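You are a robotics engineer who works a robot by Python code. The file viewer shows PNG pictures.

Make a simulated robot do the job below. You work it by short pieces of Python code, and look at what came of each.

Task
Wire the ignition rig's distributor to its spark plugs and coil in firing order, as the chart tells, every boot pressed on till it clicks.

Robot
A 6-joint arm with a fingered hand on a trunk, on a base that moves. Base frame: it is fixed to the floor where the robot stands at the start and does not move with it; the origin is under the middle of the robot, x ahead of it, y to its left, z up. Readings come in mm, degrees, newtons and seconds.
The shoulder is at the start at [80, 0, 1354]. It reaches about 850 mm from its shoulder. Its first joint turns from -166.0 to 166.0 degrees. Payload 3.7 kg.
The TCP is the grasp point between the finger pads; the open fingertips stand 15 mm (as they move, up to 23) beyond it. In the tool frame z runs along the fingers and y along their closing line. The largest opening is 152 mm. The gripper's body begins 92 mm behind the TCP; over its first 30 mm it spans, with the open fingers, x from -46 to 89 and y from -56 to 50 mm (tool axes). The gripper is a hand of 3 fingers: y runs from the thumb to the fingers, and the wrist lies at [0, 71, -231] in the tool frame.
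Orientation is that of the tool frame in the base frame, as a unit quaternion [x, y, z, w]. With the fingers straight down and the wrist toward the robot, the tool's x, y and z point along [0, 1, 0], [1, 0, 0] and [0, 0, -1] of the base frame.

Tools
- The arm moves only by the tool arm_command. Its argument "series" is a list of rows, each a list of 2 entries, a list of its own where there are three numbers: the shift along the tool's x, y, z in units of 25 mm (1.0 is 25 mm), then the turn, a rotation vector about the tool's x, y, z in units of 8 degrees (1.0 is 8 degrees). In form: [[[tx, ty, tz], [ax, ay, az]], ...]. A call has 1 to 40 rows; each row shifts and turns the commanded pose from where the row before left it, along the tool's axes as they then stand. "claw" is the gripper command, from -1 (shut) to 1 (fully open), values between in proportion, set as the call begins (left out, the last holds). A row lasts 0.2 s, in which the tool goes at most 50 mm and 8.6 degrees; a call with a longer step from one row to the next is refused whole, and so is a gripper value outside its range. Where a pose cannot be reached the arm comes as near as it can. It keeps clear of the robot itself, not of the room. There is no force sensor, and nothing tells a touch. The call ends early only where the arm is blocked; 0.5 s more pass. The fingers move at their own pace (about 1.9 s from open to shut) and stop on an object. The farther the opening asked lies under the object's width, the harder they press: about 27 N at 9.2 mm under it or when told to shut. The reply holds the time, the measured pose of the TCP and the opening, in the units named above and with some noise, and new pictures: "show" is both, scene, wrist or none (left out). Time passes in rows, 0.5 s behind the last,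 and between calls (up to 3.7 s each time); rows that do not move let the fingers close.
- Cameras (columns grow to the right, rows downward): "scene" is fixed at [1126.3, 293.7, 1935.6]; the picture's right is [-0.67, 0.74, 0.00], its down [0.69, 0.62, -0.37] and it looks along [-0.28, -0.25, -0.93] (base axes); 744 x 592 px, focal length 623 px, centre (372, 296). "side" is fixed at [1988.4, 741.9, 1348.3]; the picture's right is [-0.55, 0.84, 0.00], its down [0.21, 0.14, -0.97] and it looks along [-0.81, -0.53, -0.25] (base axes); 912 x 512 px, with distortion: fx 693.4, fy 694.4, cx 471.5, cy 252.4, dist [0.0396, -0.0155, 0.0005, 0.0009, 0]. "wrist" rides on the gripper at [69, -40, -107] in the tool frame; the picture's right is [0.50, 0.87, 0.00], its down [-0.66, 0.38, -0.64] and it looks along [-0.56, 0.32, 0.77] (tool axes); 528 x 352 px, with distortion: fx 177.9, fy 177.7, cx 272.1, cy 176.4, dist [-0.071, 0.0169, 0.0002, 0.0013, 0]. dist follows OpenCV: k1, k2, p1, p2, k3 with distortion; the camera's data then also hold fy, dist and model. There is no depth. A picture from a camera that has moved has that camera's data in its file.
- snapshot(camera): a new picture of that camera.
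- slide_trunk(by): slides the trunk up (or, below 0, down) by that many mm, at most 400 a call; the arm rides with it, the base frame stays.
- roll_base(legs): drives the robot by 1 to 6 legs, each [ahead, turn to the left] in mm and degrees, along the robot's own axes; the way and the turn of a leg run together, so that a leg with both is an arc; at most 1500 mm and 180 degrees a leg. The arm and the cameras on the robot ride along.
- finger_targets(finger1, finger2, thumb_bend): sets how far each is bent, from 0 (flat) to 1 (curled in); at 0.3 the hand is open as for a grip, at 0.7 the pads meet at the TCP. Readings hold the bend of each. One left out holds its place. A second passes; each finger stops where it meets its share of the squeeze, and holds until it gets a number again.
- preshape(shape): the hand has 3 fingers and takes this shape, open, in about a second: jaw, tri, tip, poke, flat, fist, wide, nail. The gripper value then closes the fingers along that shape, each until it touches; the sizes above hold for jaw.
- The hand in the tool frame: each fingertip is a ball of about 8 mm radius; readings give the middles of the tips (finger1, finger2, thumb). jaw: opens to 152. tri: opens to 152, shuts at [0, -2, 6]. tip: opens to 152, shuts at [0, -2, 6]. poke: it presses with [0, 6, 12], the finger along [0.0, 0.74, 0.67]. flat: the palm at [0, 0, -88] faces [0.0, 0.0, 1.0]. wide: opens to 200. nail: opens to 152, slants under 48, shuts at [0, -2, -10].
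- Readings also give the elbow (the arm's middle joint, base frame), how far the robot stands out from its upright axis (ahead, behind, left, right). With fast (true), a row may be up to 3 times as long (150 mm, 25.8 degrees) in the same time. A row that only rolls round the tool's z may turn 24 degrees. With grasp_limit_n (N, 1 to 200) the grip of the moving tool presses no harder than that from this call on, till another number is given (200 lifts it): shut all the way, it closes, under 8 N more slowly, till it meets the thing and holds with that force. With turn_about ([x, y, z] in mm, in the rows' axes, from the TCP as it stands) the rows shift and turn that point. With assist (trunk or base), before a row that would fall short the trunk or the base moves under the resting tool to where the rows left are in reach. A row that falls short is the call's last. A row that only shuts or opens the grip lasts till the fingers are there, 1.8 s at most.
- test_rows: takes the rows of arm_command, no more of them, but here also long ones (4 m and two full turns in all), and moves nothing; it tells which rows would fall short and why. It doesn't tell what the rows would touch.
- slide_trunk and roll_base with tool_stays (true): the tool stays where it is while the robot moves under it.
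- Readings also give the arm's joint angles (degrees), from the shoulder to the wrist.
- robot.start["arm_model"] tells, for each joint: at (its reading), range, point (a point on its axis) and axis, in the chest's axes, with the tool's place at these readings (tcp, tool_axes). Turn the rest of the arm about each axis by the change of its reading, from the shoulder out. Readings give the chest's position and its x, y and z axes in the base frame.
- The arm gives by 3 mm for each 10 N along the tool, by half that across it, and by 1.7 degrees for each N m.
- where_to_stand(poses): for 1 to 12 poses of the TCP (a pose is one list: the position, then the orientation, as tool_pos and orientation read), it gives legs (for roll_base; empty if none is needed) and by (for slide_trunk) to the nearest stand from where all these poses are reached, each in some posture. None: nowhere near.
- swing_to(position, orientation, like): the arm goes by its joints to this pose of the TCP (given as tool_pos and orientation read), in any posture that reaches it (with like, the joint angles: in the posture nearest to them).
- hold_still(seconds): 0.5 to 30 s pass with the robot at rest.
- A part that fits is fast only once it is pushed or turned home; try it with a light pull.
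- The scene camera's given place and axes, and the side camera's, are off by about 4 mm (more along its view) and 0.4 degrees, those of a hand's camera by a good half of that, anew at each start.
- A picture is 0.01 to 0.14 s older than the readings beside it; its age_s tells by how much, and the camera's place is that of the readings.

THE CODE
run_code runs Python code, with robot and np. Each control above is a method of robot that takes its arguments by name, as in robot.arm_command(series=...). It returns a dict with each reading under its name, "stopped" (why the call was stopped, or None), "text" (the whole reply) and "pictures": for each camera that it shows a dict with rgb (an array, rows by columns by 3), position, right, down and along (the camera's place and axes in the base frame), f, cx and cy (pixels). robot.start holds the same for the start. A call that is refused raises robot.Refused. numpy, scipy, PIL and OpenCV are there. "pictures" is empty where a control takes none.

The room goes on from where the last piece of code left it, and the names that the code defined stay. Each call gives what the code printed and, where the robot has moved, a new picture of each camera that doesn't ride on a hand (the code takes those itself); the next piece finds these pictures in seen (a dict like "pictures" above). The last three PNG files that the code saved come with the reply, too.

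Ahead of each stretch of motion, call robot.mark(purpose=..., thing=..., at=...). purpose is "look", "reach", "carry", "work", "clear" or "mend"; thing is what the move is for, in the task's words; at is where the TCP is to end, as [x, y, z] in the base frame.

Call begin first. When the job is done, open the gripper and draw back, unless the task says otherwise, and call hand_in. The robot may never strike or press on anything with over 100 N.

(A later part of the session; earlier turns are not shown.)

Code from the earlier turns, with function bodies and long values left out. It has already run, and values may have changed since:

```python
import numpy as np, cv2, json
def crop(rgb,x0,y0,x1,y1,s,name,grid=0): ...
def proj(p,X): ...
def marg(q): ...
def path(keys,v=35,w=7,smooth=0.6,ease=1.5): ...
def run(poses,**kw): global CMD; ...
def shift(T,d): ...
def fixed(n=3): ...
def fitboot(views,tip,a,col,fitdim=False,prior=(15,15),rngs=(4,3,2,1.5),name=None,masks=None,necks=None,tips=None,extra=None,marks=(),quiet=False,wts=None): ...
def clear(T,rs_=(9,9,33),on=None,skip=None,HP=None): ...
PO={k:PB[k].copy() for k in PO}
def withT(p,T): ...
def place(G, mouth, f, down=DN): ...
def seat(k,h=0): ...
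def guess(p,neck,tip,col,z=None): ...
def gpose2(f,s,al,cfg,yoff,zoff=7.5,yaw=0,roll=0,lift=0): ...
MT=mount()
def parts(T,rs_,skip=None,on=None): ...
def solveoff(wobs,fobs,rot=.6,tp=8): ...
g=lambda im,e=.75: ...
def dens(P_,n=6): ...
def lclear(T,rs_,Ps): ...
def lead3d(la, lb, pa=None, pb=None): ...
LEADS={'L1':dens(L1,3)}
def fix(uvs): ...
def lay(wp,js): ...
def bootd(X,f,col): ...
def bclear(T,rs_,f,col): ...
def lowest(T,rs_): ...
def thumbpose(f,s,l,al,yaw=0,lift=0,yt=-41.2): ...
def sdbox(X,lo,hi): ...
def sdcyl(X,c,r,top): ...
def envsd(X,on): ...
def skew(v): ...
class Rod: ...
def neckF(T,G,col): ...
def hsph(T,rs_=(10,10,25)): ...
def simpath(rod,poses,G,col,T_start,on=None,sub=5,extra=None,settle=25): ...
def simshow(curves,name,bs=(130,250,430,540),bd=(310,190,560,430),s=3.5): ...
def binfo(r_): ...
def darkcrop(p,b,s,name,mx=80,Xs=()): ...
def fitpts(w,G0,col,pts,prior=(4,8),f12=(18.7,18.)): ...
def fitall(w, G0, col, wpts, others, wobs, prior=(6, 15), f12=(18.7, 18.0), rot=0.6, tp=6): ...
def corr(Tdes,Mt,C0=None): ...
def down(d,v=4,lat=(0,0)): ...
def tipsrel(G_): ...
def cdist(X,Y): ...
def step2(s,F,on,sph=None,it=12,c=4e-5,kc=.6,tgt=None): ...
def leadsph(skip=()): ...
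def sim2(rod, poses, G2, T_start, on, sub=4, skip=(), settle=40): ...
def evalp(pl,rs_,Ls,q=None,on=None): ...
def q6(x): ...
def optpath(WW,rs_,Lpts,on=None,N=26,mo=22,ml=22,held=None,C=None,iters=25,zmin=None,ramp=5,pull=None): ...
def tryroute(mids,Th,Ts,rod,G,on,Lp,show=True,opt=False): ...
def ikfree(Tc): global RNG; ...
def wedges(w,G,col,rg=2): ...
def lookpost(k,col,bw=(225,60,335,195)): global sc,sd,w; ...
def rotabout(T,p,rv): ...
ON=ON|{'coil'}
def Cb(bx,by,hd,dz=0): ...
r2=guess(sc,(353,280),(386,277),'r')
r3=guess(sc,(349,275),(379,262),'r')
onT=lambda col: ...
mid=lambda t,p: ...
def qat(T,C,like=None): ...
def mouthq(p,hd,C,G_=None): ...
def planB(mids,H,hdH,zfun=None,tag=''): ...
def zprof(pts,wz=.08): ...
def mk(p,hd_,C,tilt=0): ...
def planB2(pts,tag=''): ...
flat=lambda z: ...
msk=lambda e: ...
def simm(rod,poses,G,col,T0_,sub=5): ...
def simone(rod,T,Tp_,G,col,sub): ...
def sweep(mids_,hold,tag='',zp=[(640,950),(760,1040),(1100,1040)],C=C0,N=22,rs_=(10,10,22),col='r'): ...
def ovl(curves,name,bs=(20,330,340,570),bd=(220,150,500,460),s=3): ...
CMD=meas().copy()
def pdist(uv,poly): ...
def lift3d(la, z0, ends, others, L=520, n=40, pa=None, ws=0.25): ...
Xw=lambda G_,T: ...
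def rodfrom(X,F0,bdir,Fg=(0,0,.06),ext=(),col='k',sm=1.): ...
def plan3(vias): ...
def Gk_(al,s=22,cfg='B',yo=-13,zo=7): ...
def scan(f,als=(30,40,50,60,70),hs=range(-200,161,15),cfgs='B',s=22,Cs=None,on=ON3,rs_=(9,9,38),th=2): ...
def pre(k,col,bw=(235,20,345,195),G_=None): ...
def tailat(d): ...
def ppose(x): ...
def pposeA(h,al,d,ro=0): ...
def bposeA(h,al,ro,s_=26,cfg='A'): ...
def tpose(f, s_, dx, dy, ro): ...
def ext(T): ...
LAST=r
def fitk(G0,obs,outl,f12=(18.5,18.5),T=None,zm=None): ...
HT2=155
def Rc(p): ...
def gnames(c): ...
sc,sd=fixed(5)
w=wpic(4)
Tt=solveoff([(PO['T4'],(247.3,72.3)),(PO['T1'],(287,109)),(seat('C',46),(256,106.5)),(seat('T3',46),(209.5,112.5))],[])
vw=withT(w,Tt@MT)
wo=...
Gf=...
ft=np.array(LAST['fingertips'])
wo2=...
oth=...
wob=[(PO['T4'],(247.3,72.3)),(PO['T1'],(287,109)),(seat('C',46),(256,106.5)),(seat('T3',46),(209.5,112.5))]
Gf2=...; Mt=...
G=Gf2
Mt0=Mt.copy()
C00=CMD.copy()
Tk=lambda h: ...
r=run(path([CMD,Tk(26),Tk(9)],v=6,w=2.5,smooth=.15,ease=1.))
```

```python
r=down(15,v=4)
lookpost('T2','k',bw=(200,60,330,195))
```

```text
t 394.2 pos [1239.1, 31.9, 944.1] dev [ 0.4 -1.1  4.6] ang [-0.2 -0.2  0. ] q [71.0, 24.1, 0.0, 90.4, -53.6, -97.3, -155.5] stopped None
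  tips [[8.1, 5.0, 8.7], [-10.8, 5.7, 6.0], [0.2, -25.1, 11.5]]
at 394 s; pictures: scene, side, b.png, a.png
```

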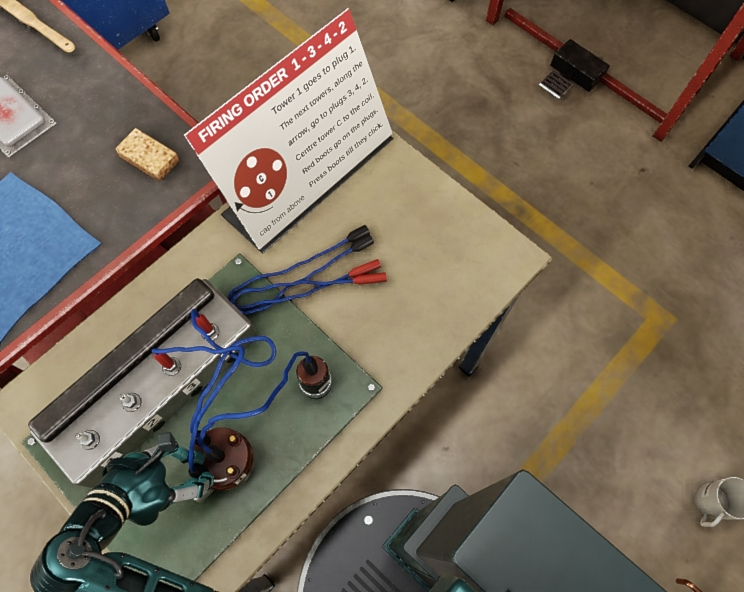

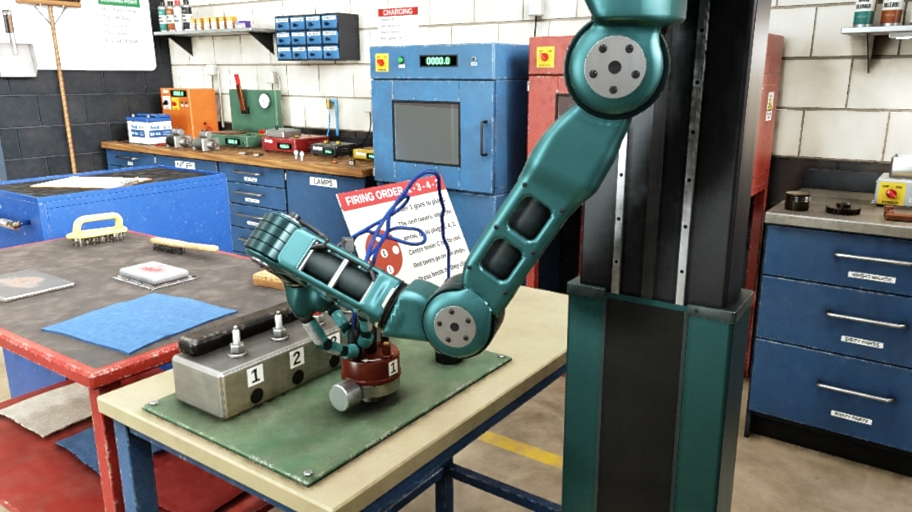

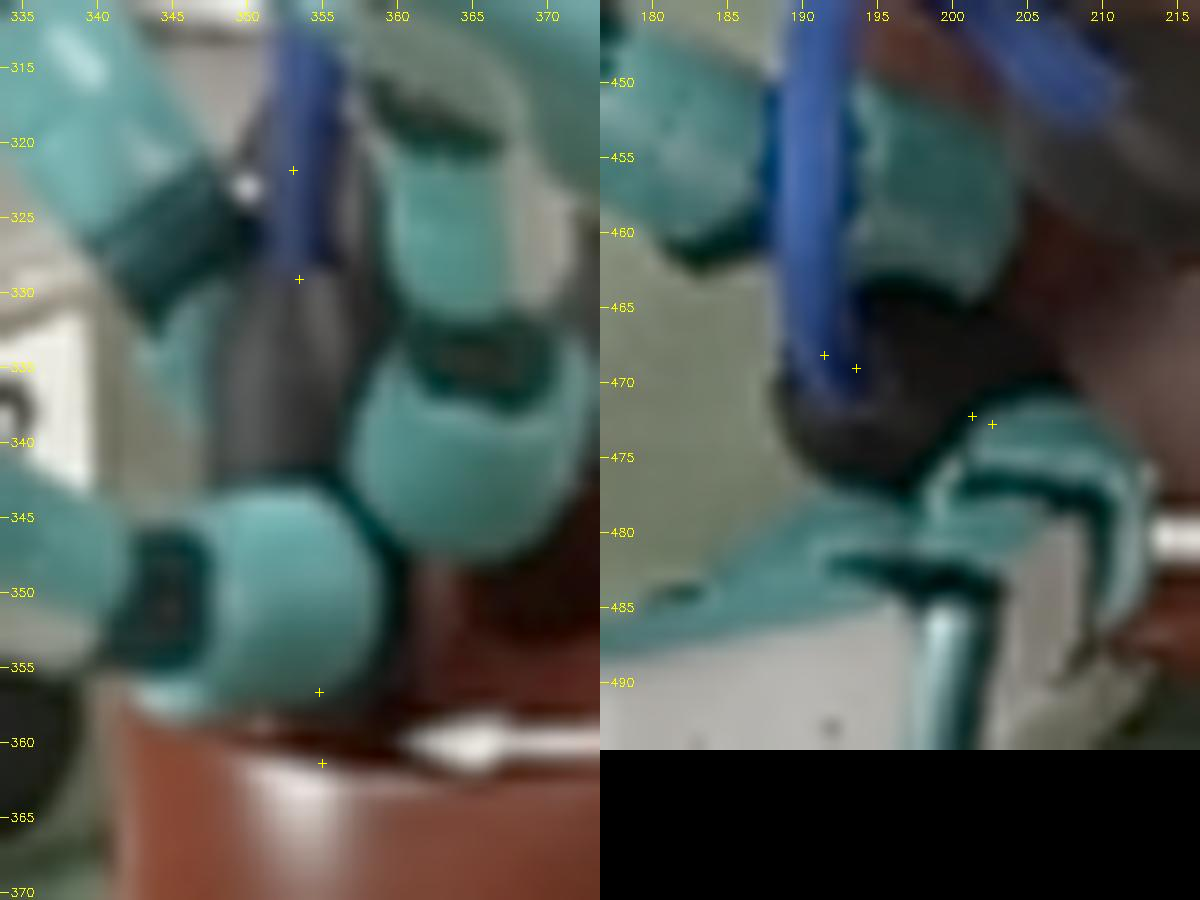

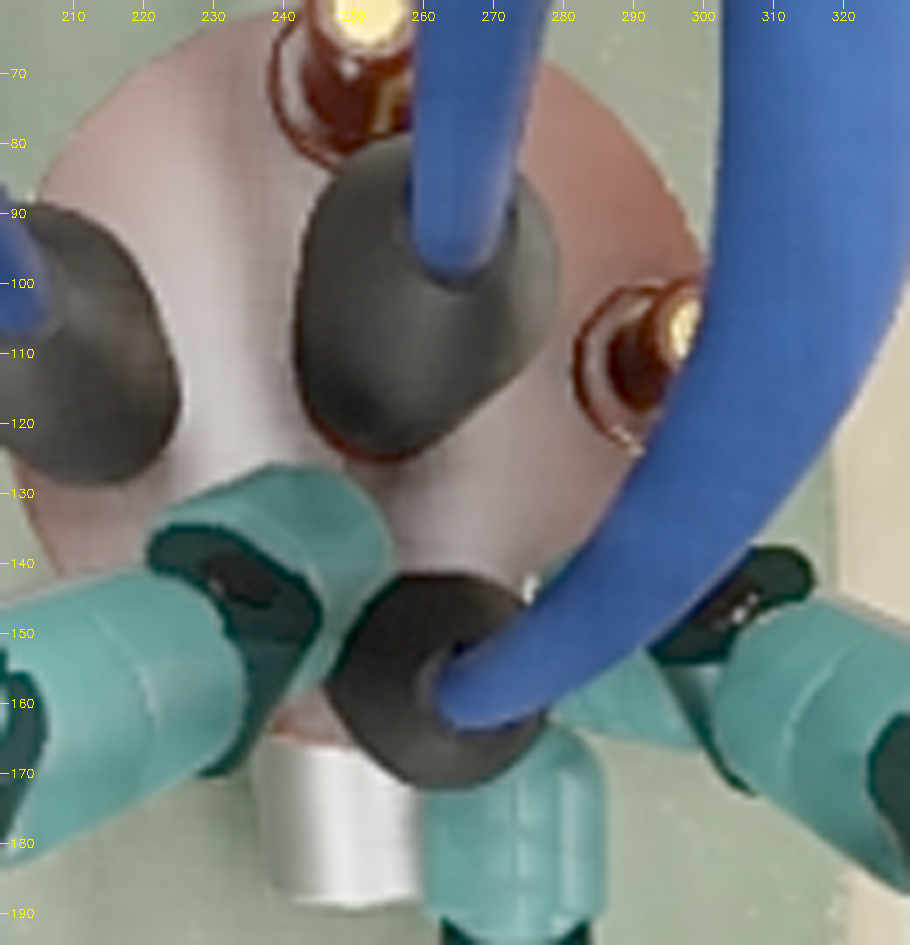

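```python
print(proj(sd,seat('T3',46.1)),proj(sd,seat('C',46.1)),proj(sd,seat('T2',46.1)))
sd_prev=sd
def prof(p,u,v0,v1): 
    im=p['rgb'].astype(float); b=im[v0:v1,u-1:u+2,2].mean(1)-im[v0:v1,u-1:u+2,0].mean(1); return b.round().astype(int).tolist()
print('T2',prof(sd,353,322,335))
r=down(5.5,v=3)
lookpost('T2','k',bw=(200,60,330,195)); print('T2',prof(sd,353,322,335))
```

```text
[352.9 318.5] [368.4 314.2] [353.4 329.2]
T2 [37, 36, 34, 34, 33, 31, 24, 13, 4, 0, -1, 0, -1]
t 395.3 pos [1237.8, 31.2, 940.5] dev [-0.9 -1.8  6.5] ang [-0.6 -0.1 -0.1] q [70.9, 24.0, 0.0, 89.6, -53.6, -96.7, -154.5] stopped None
  tips [[9.2, 5.9, 6.5], [-10.0, 5.3, 6.8], [-0.5, -24.7, 10.2]]
T2 [44, 44, 44, 43, 44, 44, 39, 26, 12, 3, 0, -1, -1]
at 395 s; pictures: scene, side, b.png, a.png
```

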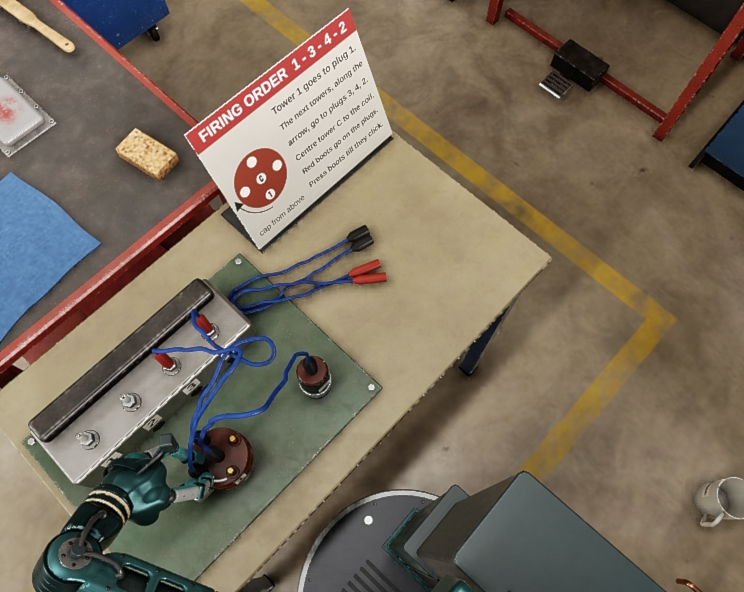

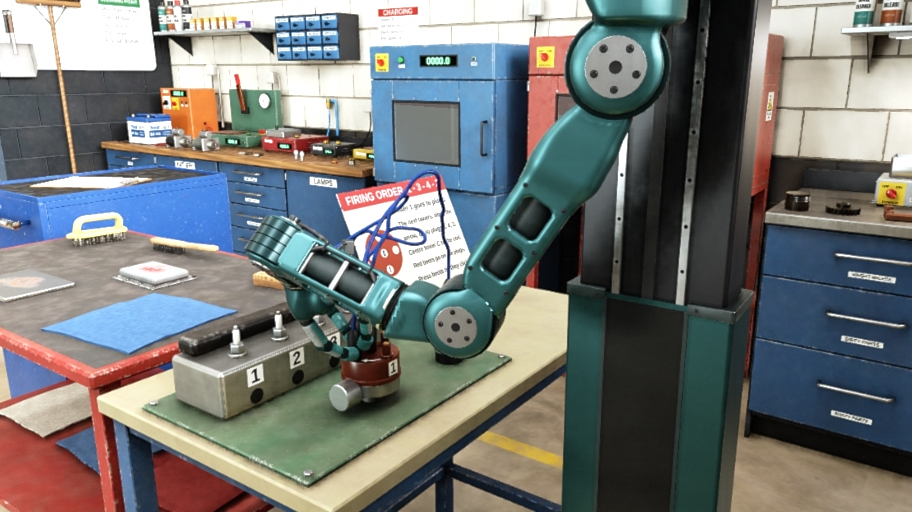

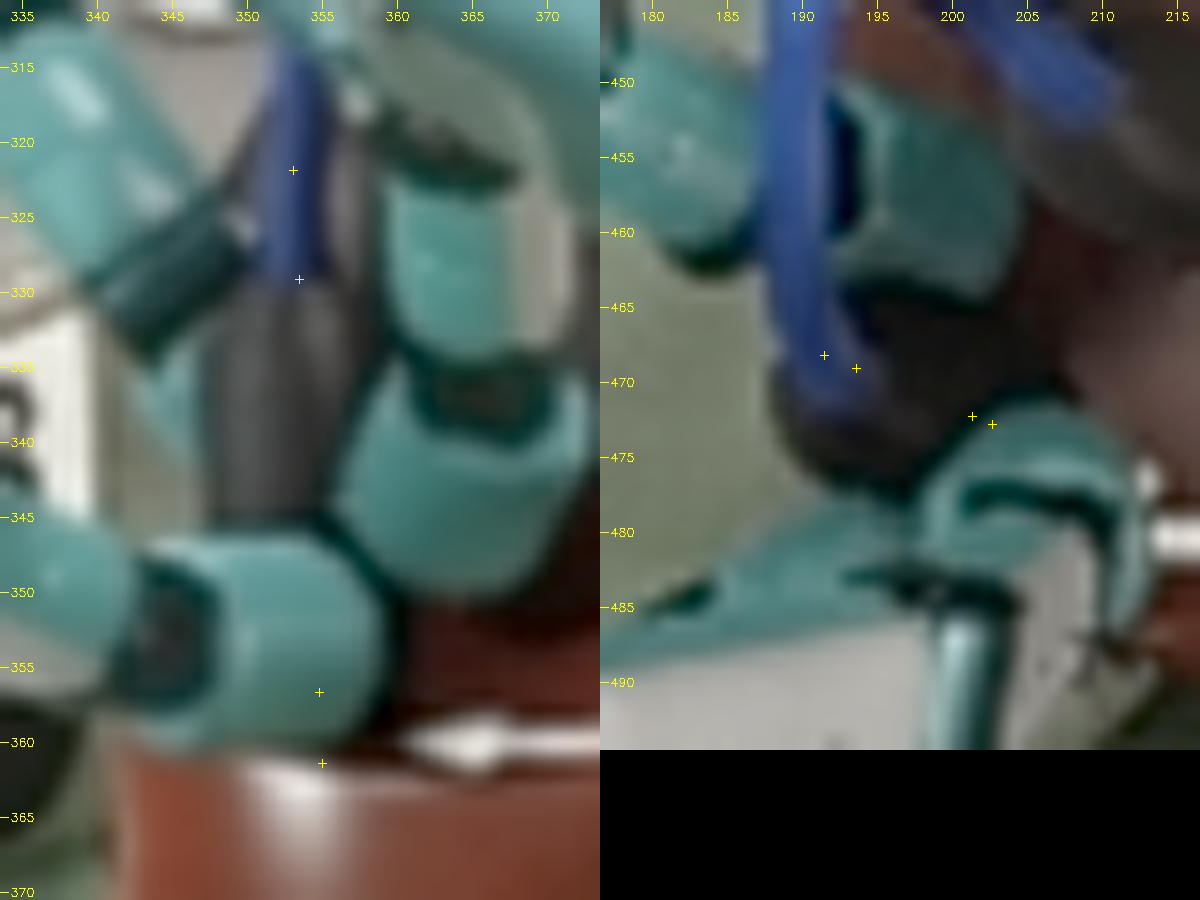

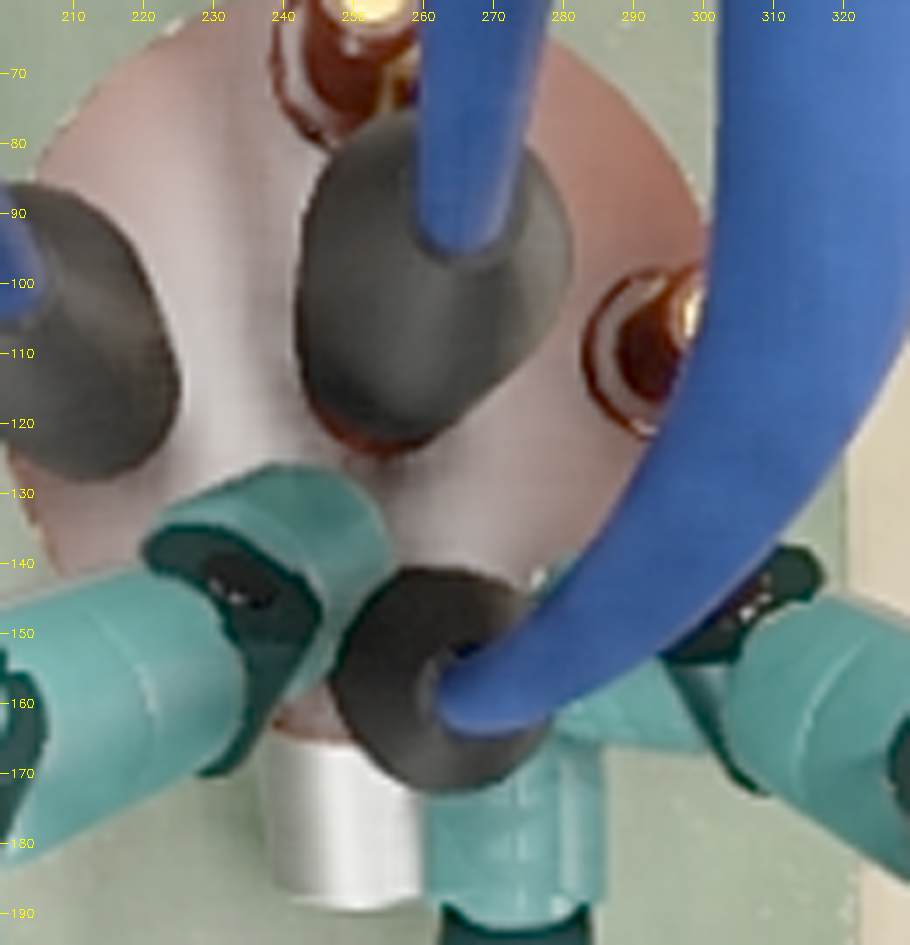

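```python
r=down(-12.5,v=5,lat=(-.5,-.3))
lookpost('T2','k',bw=(200,60,330,195)); print('T2',prof(sd,353,322,335))
```

```text
t 396.7 pos [1237.6, 31.2, 943.5] dev [-0.6 -1.5 -3. ] ang [ 0.1 -0.5 -0.1] q [71.3, 24.1, 0.0, 90.6, -53.2, -97.4, -155.9] stopped None
  tips [[9.3, 5.1, 7.5], [-13.6, 6.5, 8.4], [-0.3, -22.4, 10.7]]
T2 [43, 45, 45, 44, 41, 38, 30, 18, 6, 0, -1, -1, -1]
at 397 s; pictures: scene, side, b.png, a.png
```

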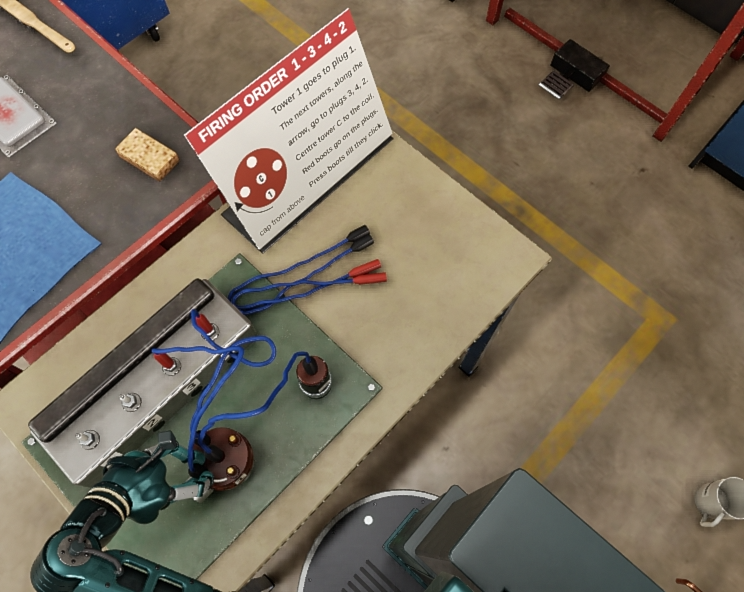

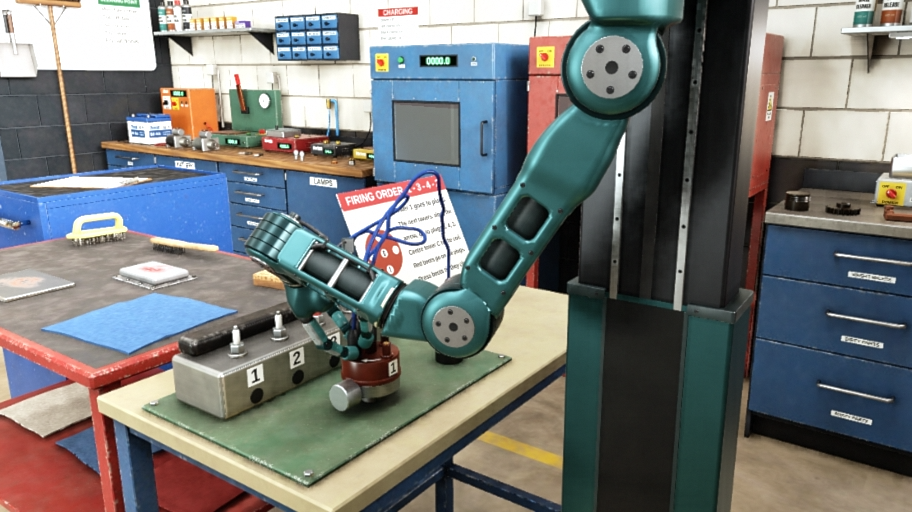

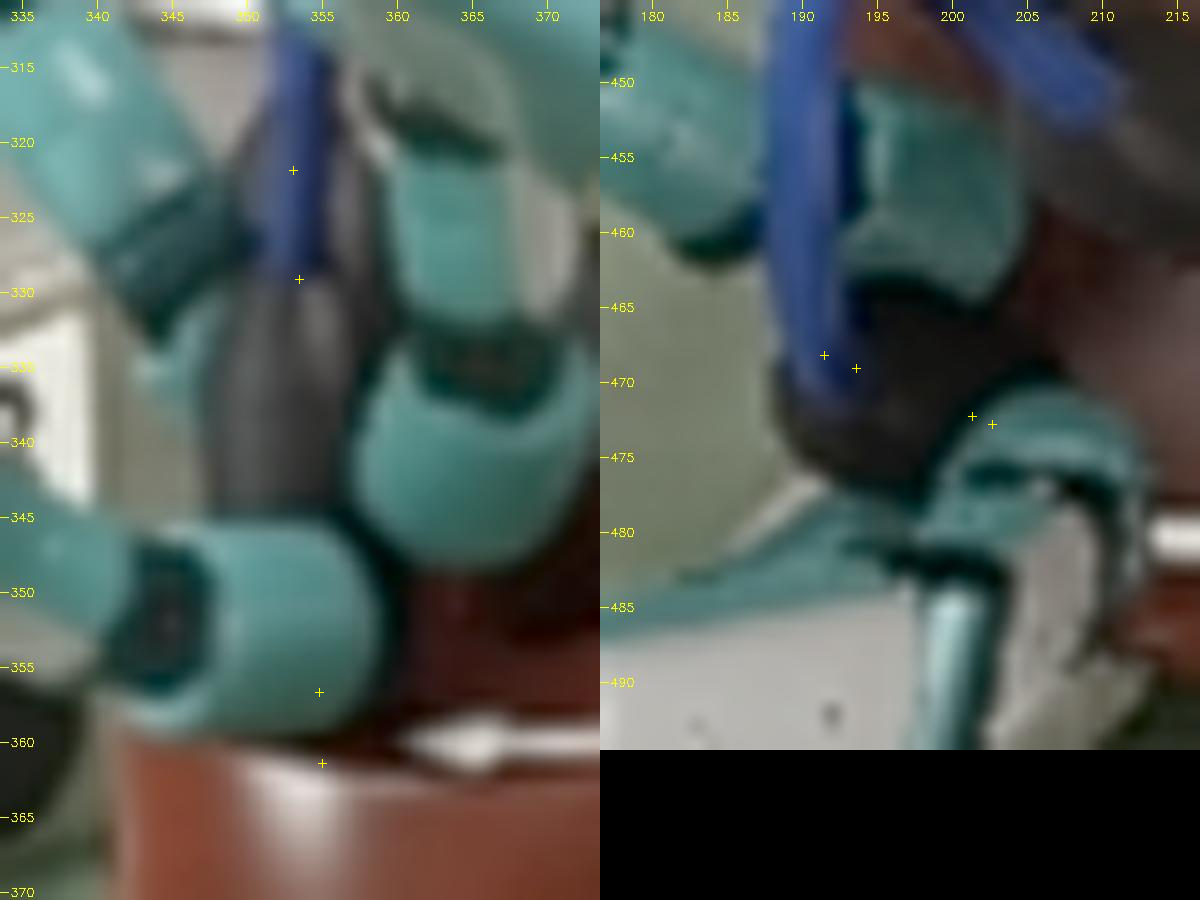

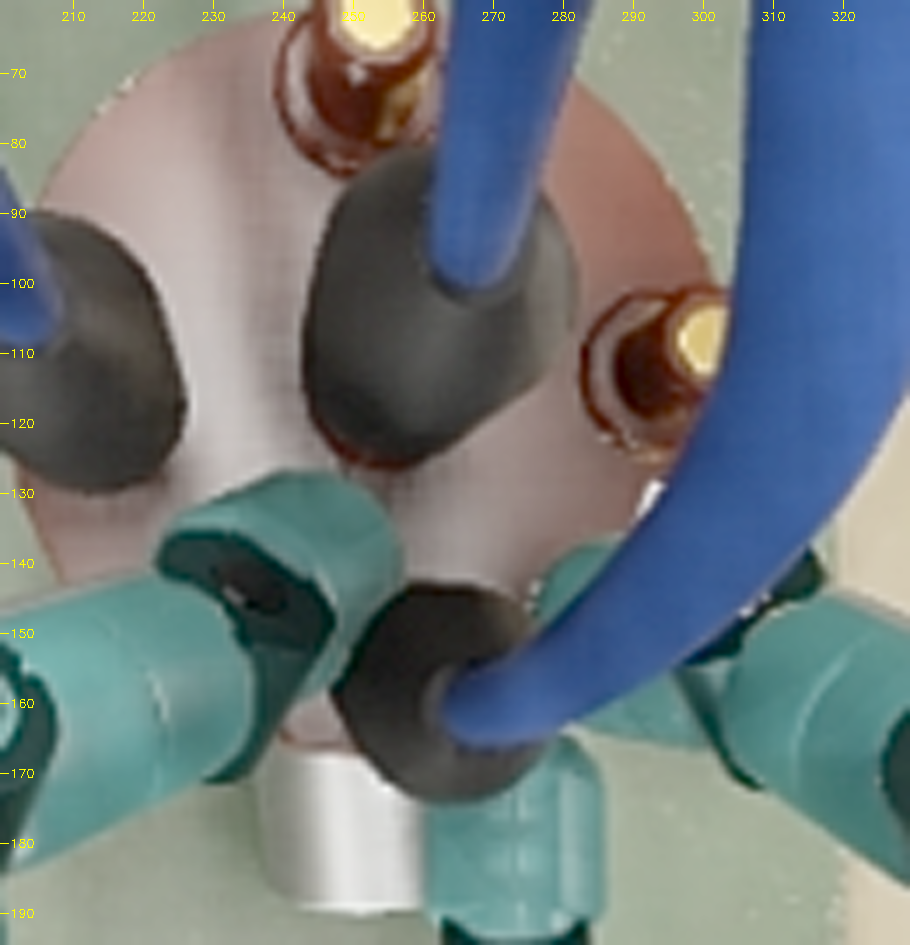

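```python
ON.add('T2'); sc,sd=fixed(8)
crop(g(sc['rgb'],.75),220,215,400,325,10,'a.png',10)
crop(g(sc['rgb'],.75),140,300,330,490,6,'b.png',10)
crop(g(sd['rgb'],.75),330,160,470,340,7,'c.png',10)
```

```text
at 397 s; pictures: a.png, b.png, c.png
```

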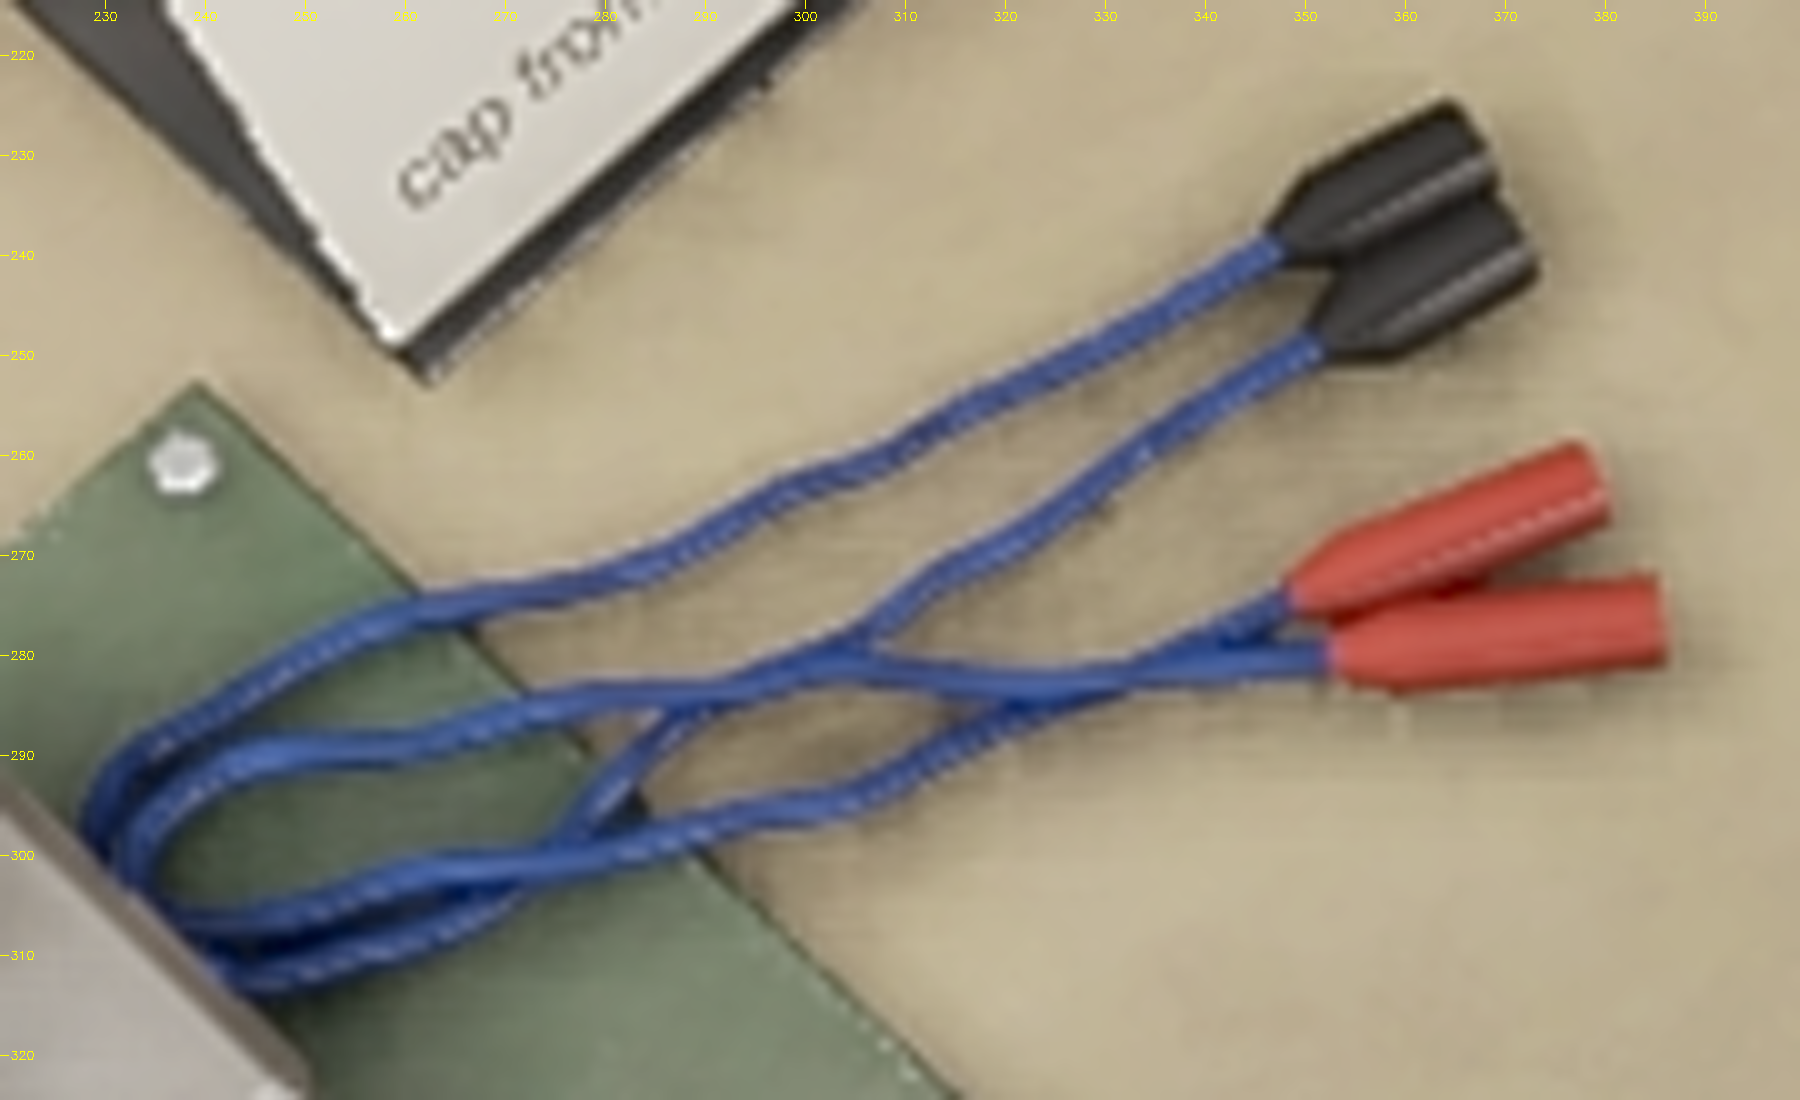

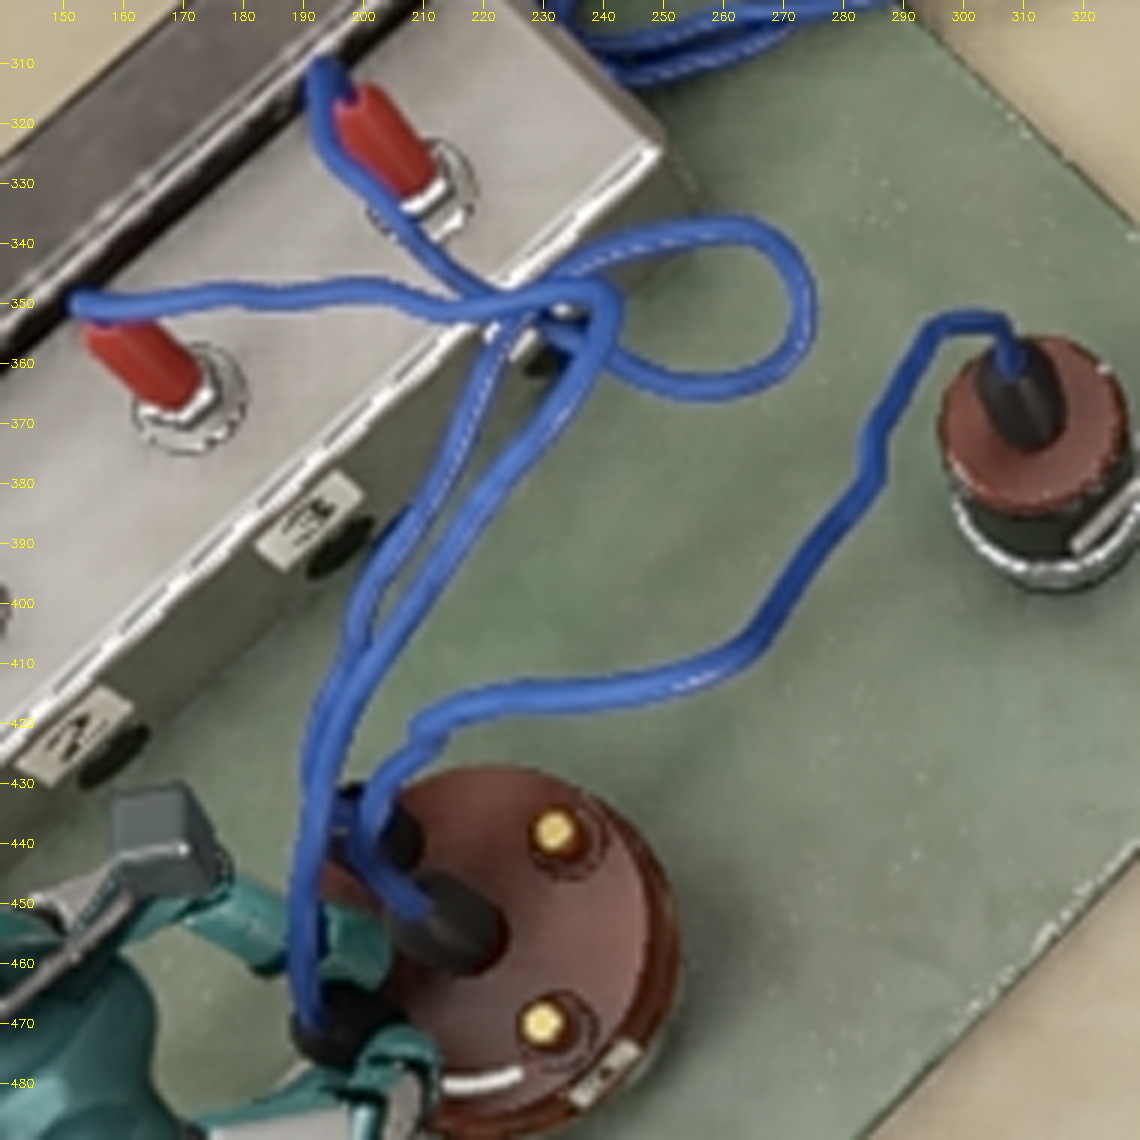

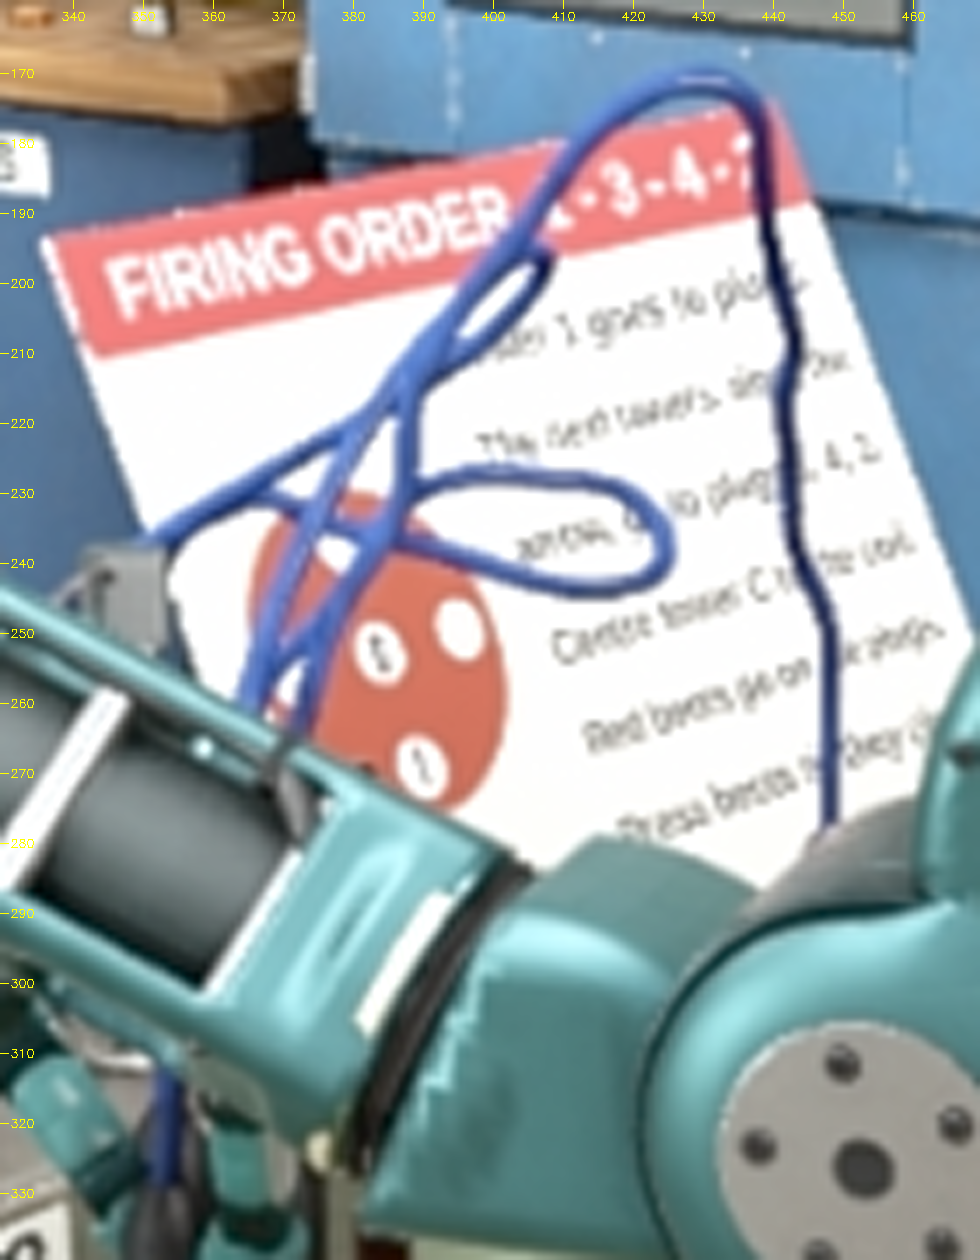

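```python
laB=[(153,350),(160,350.5),(175,348),(188,349),(200,347.5),(213,351),(228,349),(238,348),(241,353),(237,362),(230,372),(220,383),(212,394),(203,407),(196,419),(192,432),(190,450),(190,464),(192,469)]
lbB=[(315,268),(320,255),(335,245),(352,236),(366,228),(380,220),(395,210),(404,203),(407,197),(403,195),(396,202),(386,213),(378,224),(372,237),(367,250),(364,262),(358,285),(354,310),(353,324)]
XB=np.vstack([seat('p3',65.4),lead3d(laB,lbB),seat('T2',46)]); LEADS['LB']=XB
lb2=[(368,305),(369,285),(372,265),(375,252),(385,236),(388,226),(388,214),(396,203),(404,193),(412,180),(421,173),(430,170.5),(437,174),(439,186),(443,208),(441,218),(443,237),(448,250),(448,275)]
la2=[(208,448),(202,443),(200,438),(203,430),(210,423),(212,418),(225,415.5),(243,415),(257,412),(265,407),(274,393),(284,381),(286,370),(291,361),(296,354),(303,352.5),(308,356)]
LEADS['L2']=np.vstack([seat('C',46),lead3d(la2,lb2),seat('coil',46)]); LP=np.vstack([dens(v) for v in LEADS.values()])
ovl(list(LEADS.values()),'a.png',bs=(120,300,330,500),bd=(290,160,470,400),s=4.5)
r2=fitboot([sc],r2[0],r2[1],'r',extra=lambda t,a:np.r_[(t[2]-827.5)/.3,a[2]*57/1.],name='b.png'); r3=fitboot([sc],r3[0],r3[1],'r',extra=lambda t,a:np.r_[(t[2]-827.2)/.3,a[2]*57/1.])
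k2=fitboot([sc],*guess(sc,(351,249),(370.5,238),'k'),'k',extra=lambda t,a:np.r_[(t[2]-829.2)/.3,a[2]*57/1.]); k3=fitboot([sc],*guess(sc,(347,239),(367,229),'k'),'k',extra=lambda t,a:np.r_[(t[2]-829.2)/.3,a[2]*57/1.])
```

```text
length 465 [[1150, -133, 1023], [1130, -98, 1061], [1111, -69, 1079], [1095, -39, 1099], [1078, -14, 1119], [1079, 13, 1141], [1103, 22, 1149], [1127, 19, 1134], [1152, 18, 1117], [1177, 14, 1081], [1201, 16, 1041], [1224, 23, 1000]]
length 497 [[1196, 25, 992], [1187, 29, 1062], [1168, 32, 1086], [1149, 55, 1154], [1136, 77, 1189], [1123, 92, 1199], [1108, 98, 1193], [1090, 91, 1172], [1071, 81, 1144], [1051, 67, 1115], [1030, 52, 1088], [1006, 43, 1047]]
tip [756.1  -7.8 827.5] az 139.3 el 0.5 a [-75.8  65.2   0.9] [(62, 0.22)]
tip [743.1 -38.  827.2] az 156.1 el 0.0 a [-91.4  40.6   0.1] [(62, 0.23)]
tip [714.6 -86.3 829.2] az 166.5 el 0.2 a [-97.2  23.3   0.3] [(59, 0.32)]
tip [ 705.6 -103.5  829.2] az 161.8 el 0.1 a [-95.   31.2   0.2] [(46, 0.16)]
at 397 s; pictures: a.png, b.png
```

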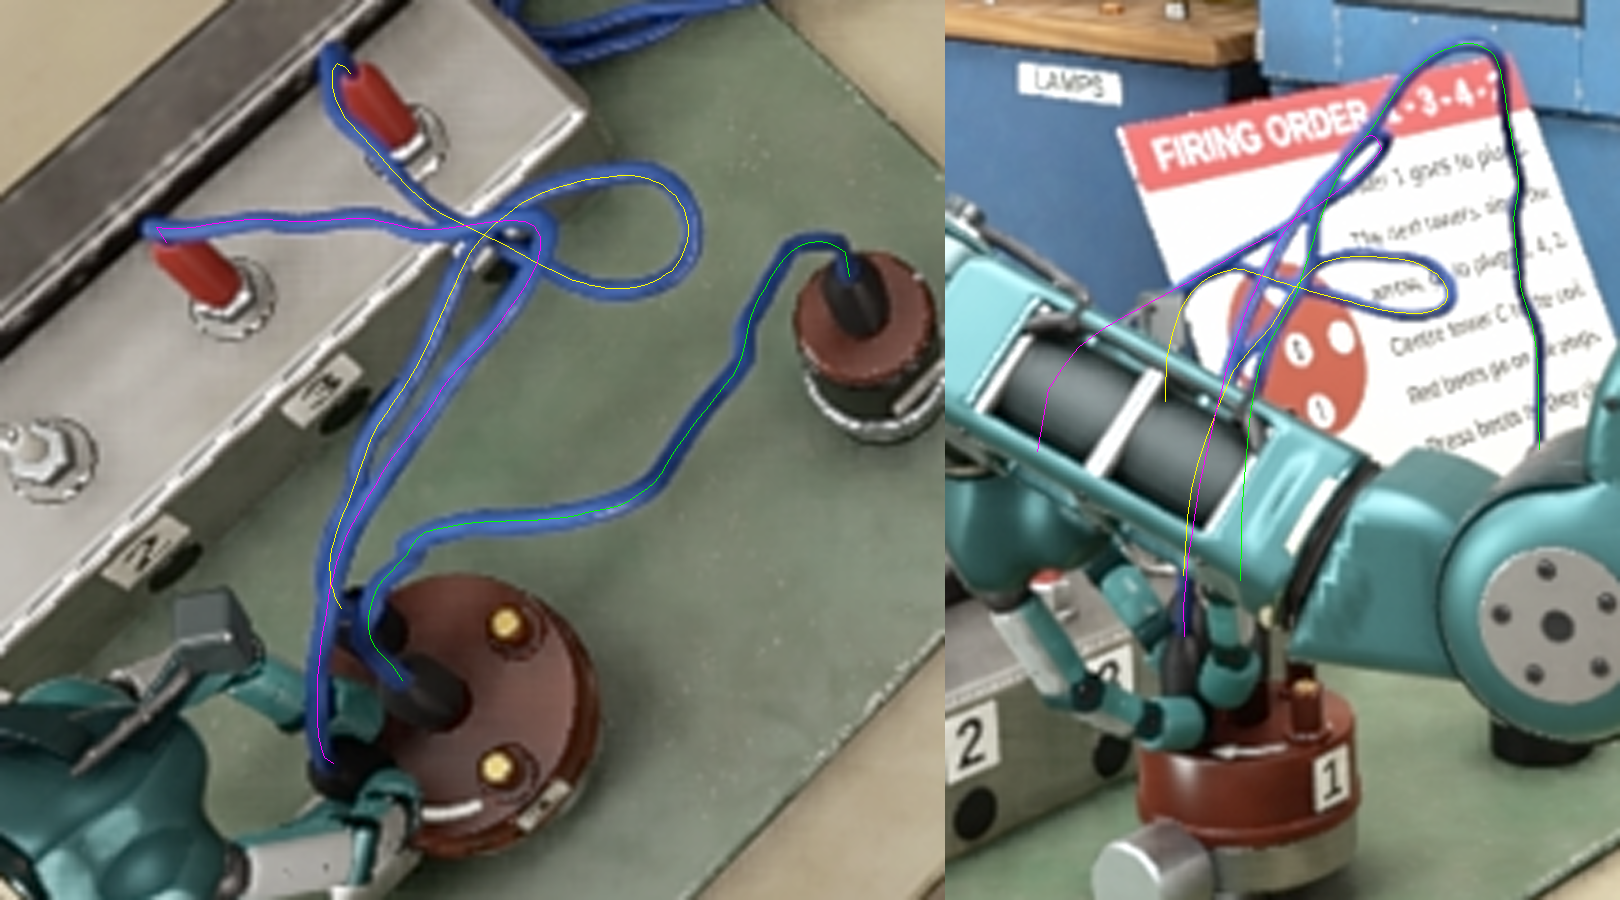

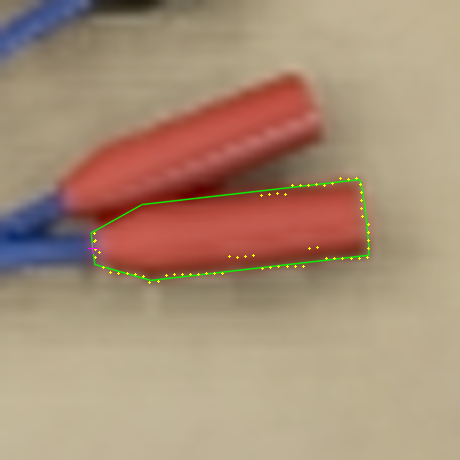

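```python
bxs=(850,920,1000,1080,1168); dzs=(0,-70,-140)
def feas(T,lift=50,mm=4):
    o=''
    for dz in dzs:
        for bx in bxs:
            C=Cb(bx+2,443,0,dz); qs_=[qat(T,C),qat(shift(T,[0,0,lift]),C)]
            o+='.' if any(q is None for q in qs_) else ('#' if min(marg(q) for q in qs_)>=mm and min(q[3] for q in qs_)>22 else '+')
        o+=' '
    return o
print(' '*16,dzs,bxs)
for nm,f_,s_ in (('r2',r2,35),('r3',r3,38),('k3',k3,22)):
    for cfg in 'BA':
        for al in (10,26,40):
            T=gpose2(f_,s_,al,cfg,-13); q_=qat(T,Cb(922,443,0,-70)); print(nm,cfg,al,feas(T),None if q_ is None else q_.round(),clear(T,(9,9,35),skip=None)[1:],round(lclear(T,(9,9,35),LP)))
def windows(k,col,s_,on,cfgs='BA',als=(20,35,50),th=4,hs=range(-260,100,10)):
    for cfg in cfgs:
        for al in als:
            for h in hs:
                T=place(Gk_(al,s_,cfg,yo=-10,zo=9),seat(k,-5),h); c=clear(T,(10,10,30),on=on,skip=k); lc=lclear(T,(10,10,30),LP)
                if c[0]>th and lc>0:
                    f=feas(T,45)
                    if '#' in f: print(k,cfg,al,h,f,round(c[0]),c[1],c[2],'L',round(lc))
windows('p2','r',38,ON)
```

```text
(0, -70, -140) (850, 920, 1000, 1080, 1168)
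r2 B 10 ##+.. ##+.. #+...  [ 107.   30.    0.   80.  -24.  -76. -161.] ('table', 'f2') 81
r2 B 26 ##+.. ##++. #+...  [ 100.   35.    0.   67.  -40.  -76. -158.] ('table', 'f2') 56
r2 B 40 ..... ###.. #+...  [  95.   42.    0.   47.  -54.  -75. -152.] ('table', 'f2') 56
r2 A 10 ..... ..... .....  None ('table', 'f1') 155
r2 A 26 ..... ..... .....  None ('table', 'f1') 165
r2 A 40 ..... ..... .....  None ('table', 'f1') 171
r3 B 10 +.... ...#. ..+#.  None ('table', 'f2') 100
r3 B 26 #.... ...+. ...##  None ('table', 'f2') 53
r3 B 40 #++.. +.... ...++  [  96.   34.    0.   61.  -47.  -66. -169.] ('table', 'f2') 32
r3 A 10 ..... ..... .....  None ('table', 'f1') 151
r3 A 26 ..... ..... .....  None ('table', 'f1') 154
r3 A 40 ..... ..... .....  None ('table', 'f1') 133
k3 B 10 ..... ..... .+#..  None ('table', 'f2') 169
k3 B 26 +.... ..+.. ..+..  [106.  45.   0.  48. 154.  53.   0.] ('table', 'f2') 123
k3 B 40 ..... ..... ..+..  [101.  48.   0.  34. 132.  49.  13.] ('table', 'f2') 94
k3 A 10 ..... ..... .....  None ('table', 'f1') 217
k3 A 26 ..... ..... .....  None ('table', 'f1') 214
k3 A 40 ..... ..... .....  None ('table', 'f1') 184
p2 B 20 -130 ....# ...+# ....#  16 p1hex f1 L 61
p2 B 20 -120 ...## ..### ..+##  23 block f1 L 40
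p2 B 20 -110 ..### ..### .####  5 T2 cam L 22
p2 B 35 -130 ....# ....+ .....  18 p1 f1 L 58
p2 B 35 -120 ...## ..++# ....#  30 T2 cam L 33
p2 B 35 -110 ..### .#### .++##  10 T2 cam L 12
p2 B 50 -120 ...+# ....+ .....  31 p1 f1 L 40
p2 B 50 -110 ..### ..++# ....+  23 T2 cam L 20
p2 B 50 -100 .#### .#### .+++#  18 T3 cam L 8
p2 B 50 -70 ##### ##### #####  15 p3 th L 9
p2 B 50 -60 ##### ##### #####  10 p3 th L 7
p2 A 20 -170 ..... ..... ....#  20 p1 th L 74
p2 A 20 -160 ....+ ....# ...##  16 p1 th L 72
p2 A 20 -150 ...+# ...## ..###  13 p1 th L 69
p2 A 20 -140 .+### .++#+ .####  11 p1 th L 66
p2 A 20 -130 .###+ ++++# +####  12 p1 th L 52
p2 A 20 -120 ##### ##### #++##  18 p1 th L 26
p2 A 20 -110 ###+# #+### +####  6 T2 palm L 1
p2 A 35 -170 ..... ....+ ...+#  30 cover th L 71
p2 A 35 -160 ....# ...## ..+##  31 cover th L 67
p2 A 35 -150 ...++ ..### .+###  28 p1 th L 63
p2 A 35 -140 .++#+ .#### +####  24 p1 th L 59
p2 A 35 -130 #+#+# +#### #####  24 p1 th L 56
p2 A 35 -120 #+### +#### #####  26 p1 th L 34
p2 A 35 -110 +##+# ##### #####  32 p1 th L 8
p2 A 50 -200 ..... ....# ....+  9 p1 f2 L 76
p2 A 50 -190 ....# ...#. ...+.  17 p1 f2 L 72
p2 A 50 -170 ..+.. ....# ...+#  31 cover th L 64
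p2 A 50 -160 ...+# ...## ..###  31 cover th L 60
p2 A 50 -150 ..+## ..### .####  32 cover th L 56
p2 A 50 -140 .#### +#### #####  34 cover th L 52
p2 A 50 -130 ##### ##### #####  34 p1 th L 50
p2 A 50 -120 ##### ##### #####  34 p1 th L 30
p2 A 50 -110 ##### ##### #####  36 p1 th L 2
at 397 s; pictures: none, as the robot has not moved
```

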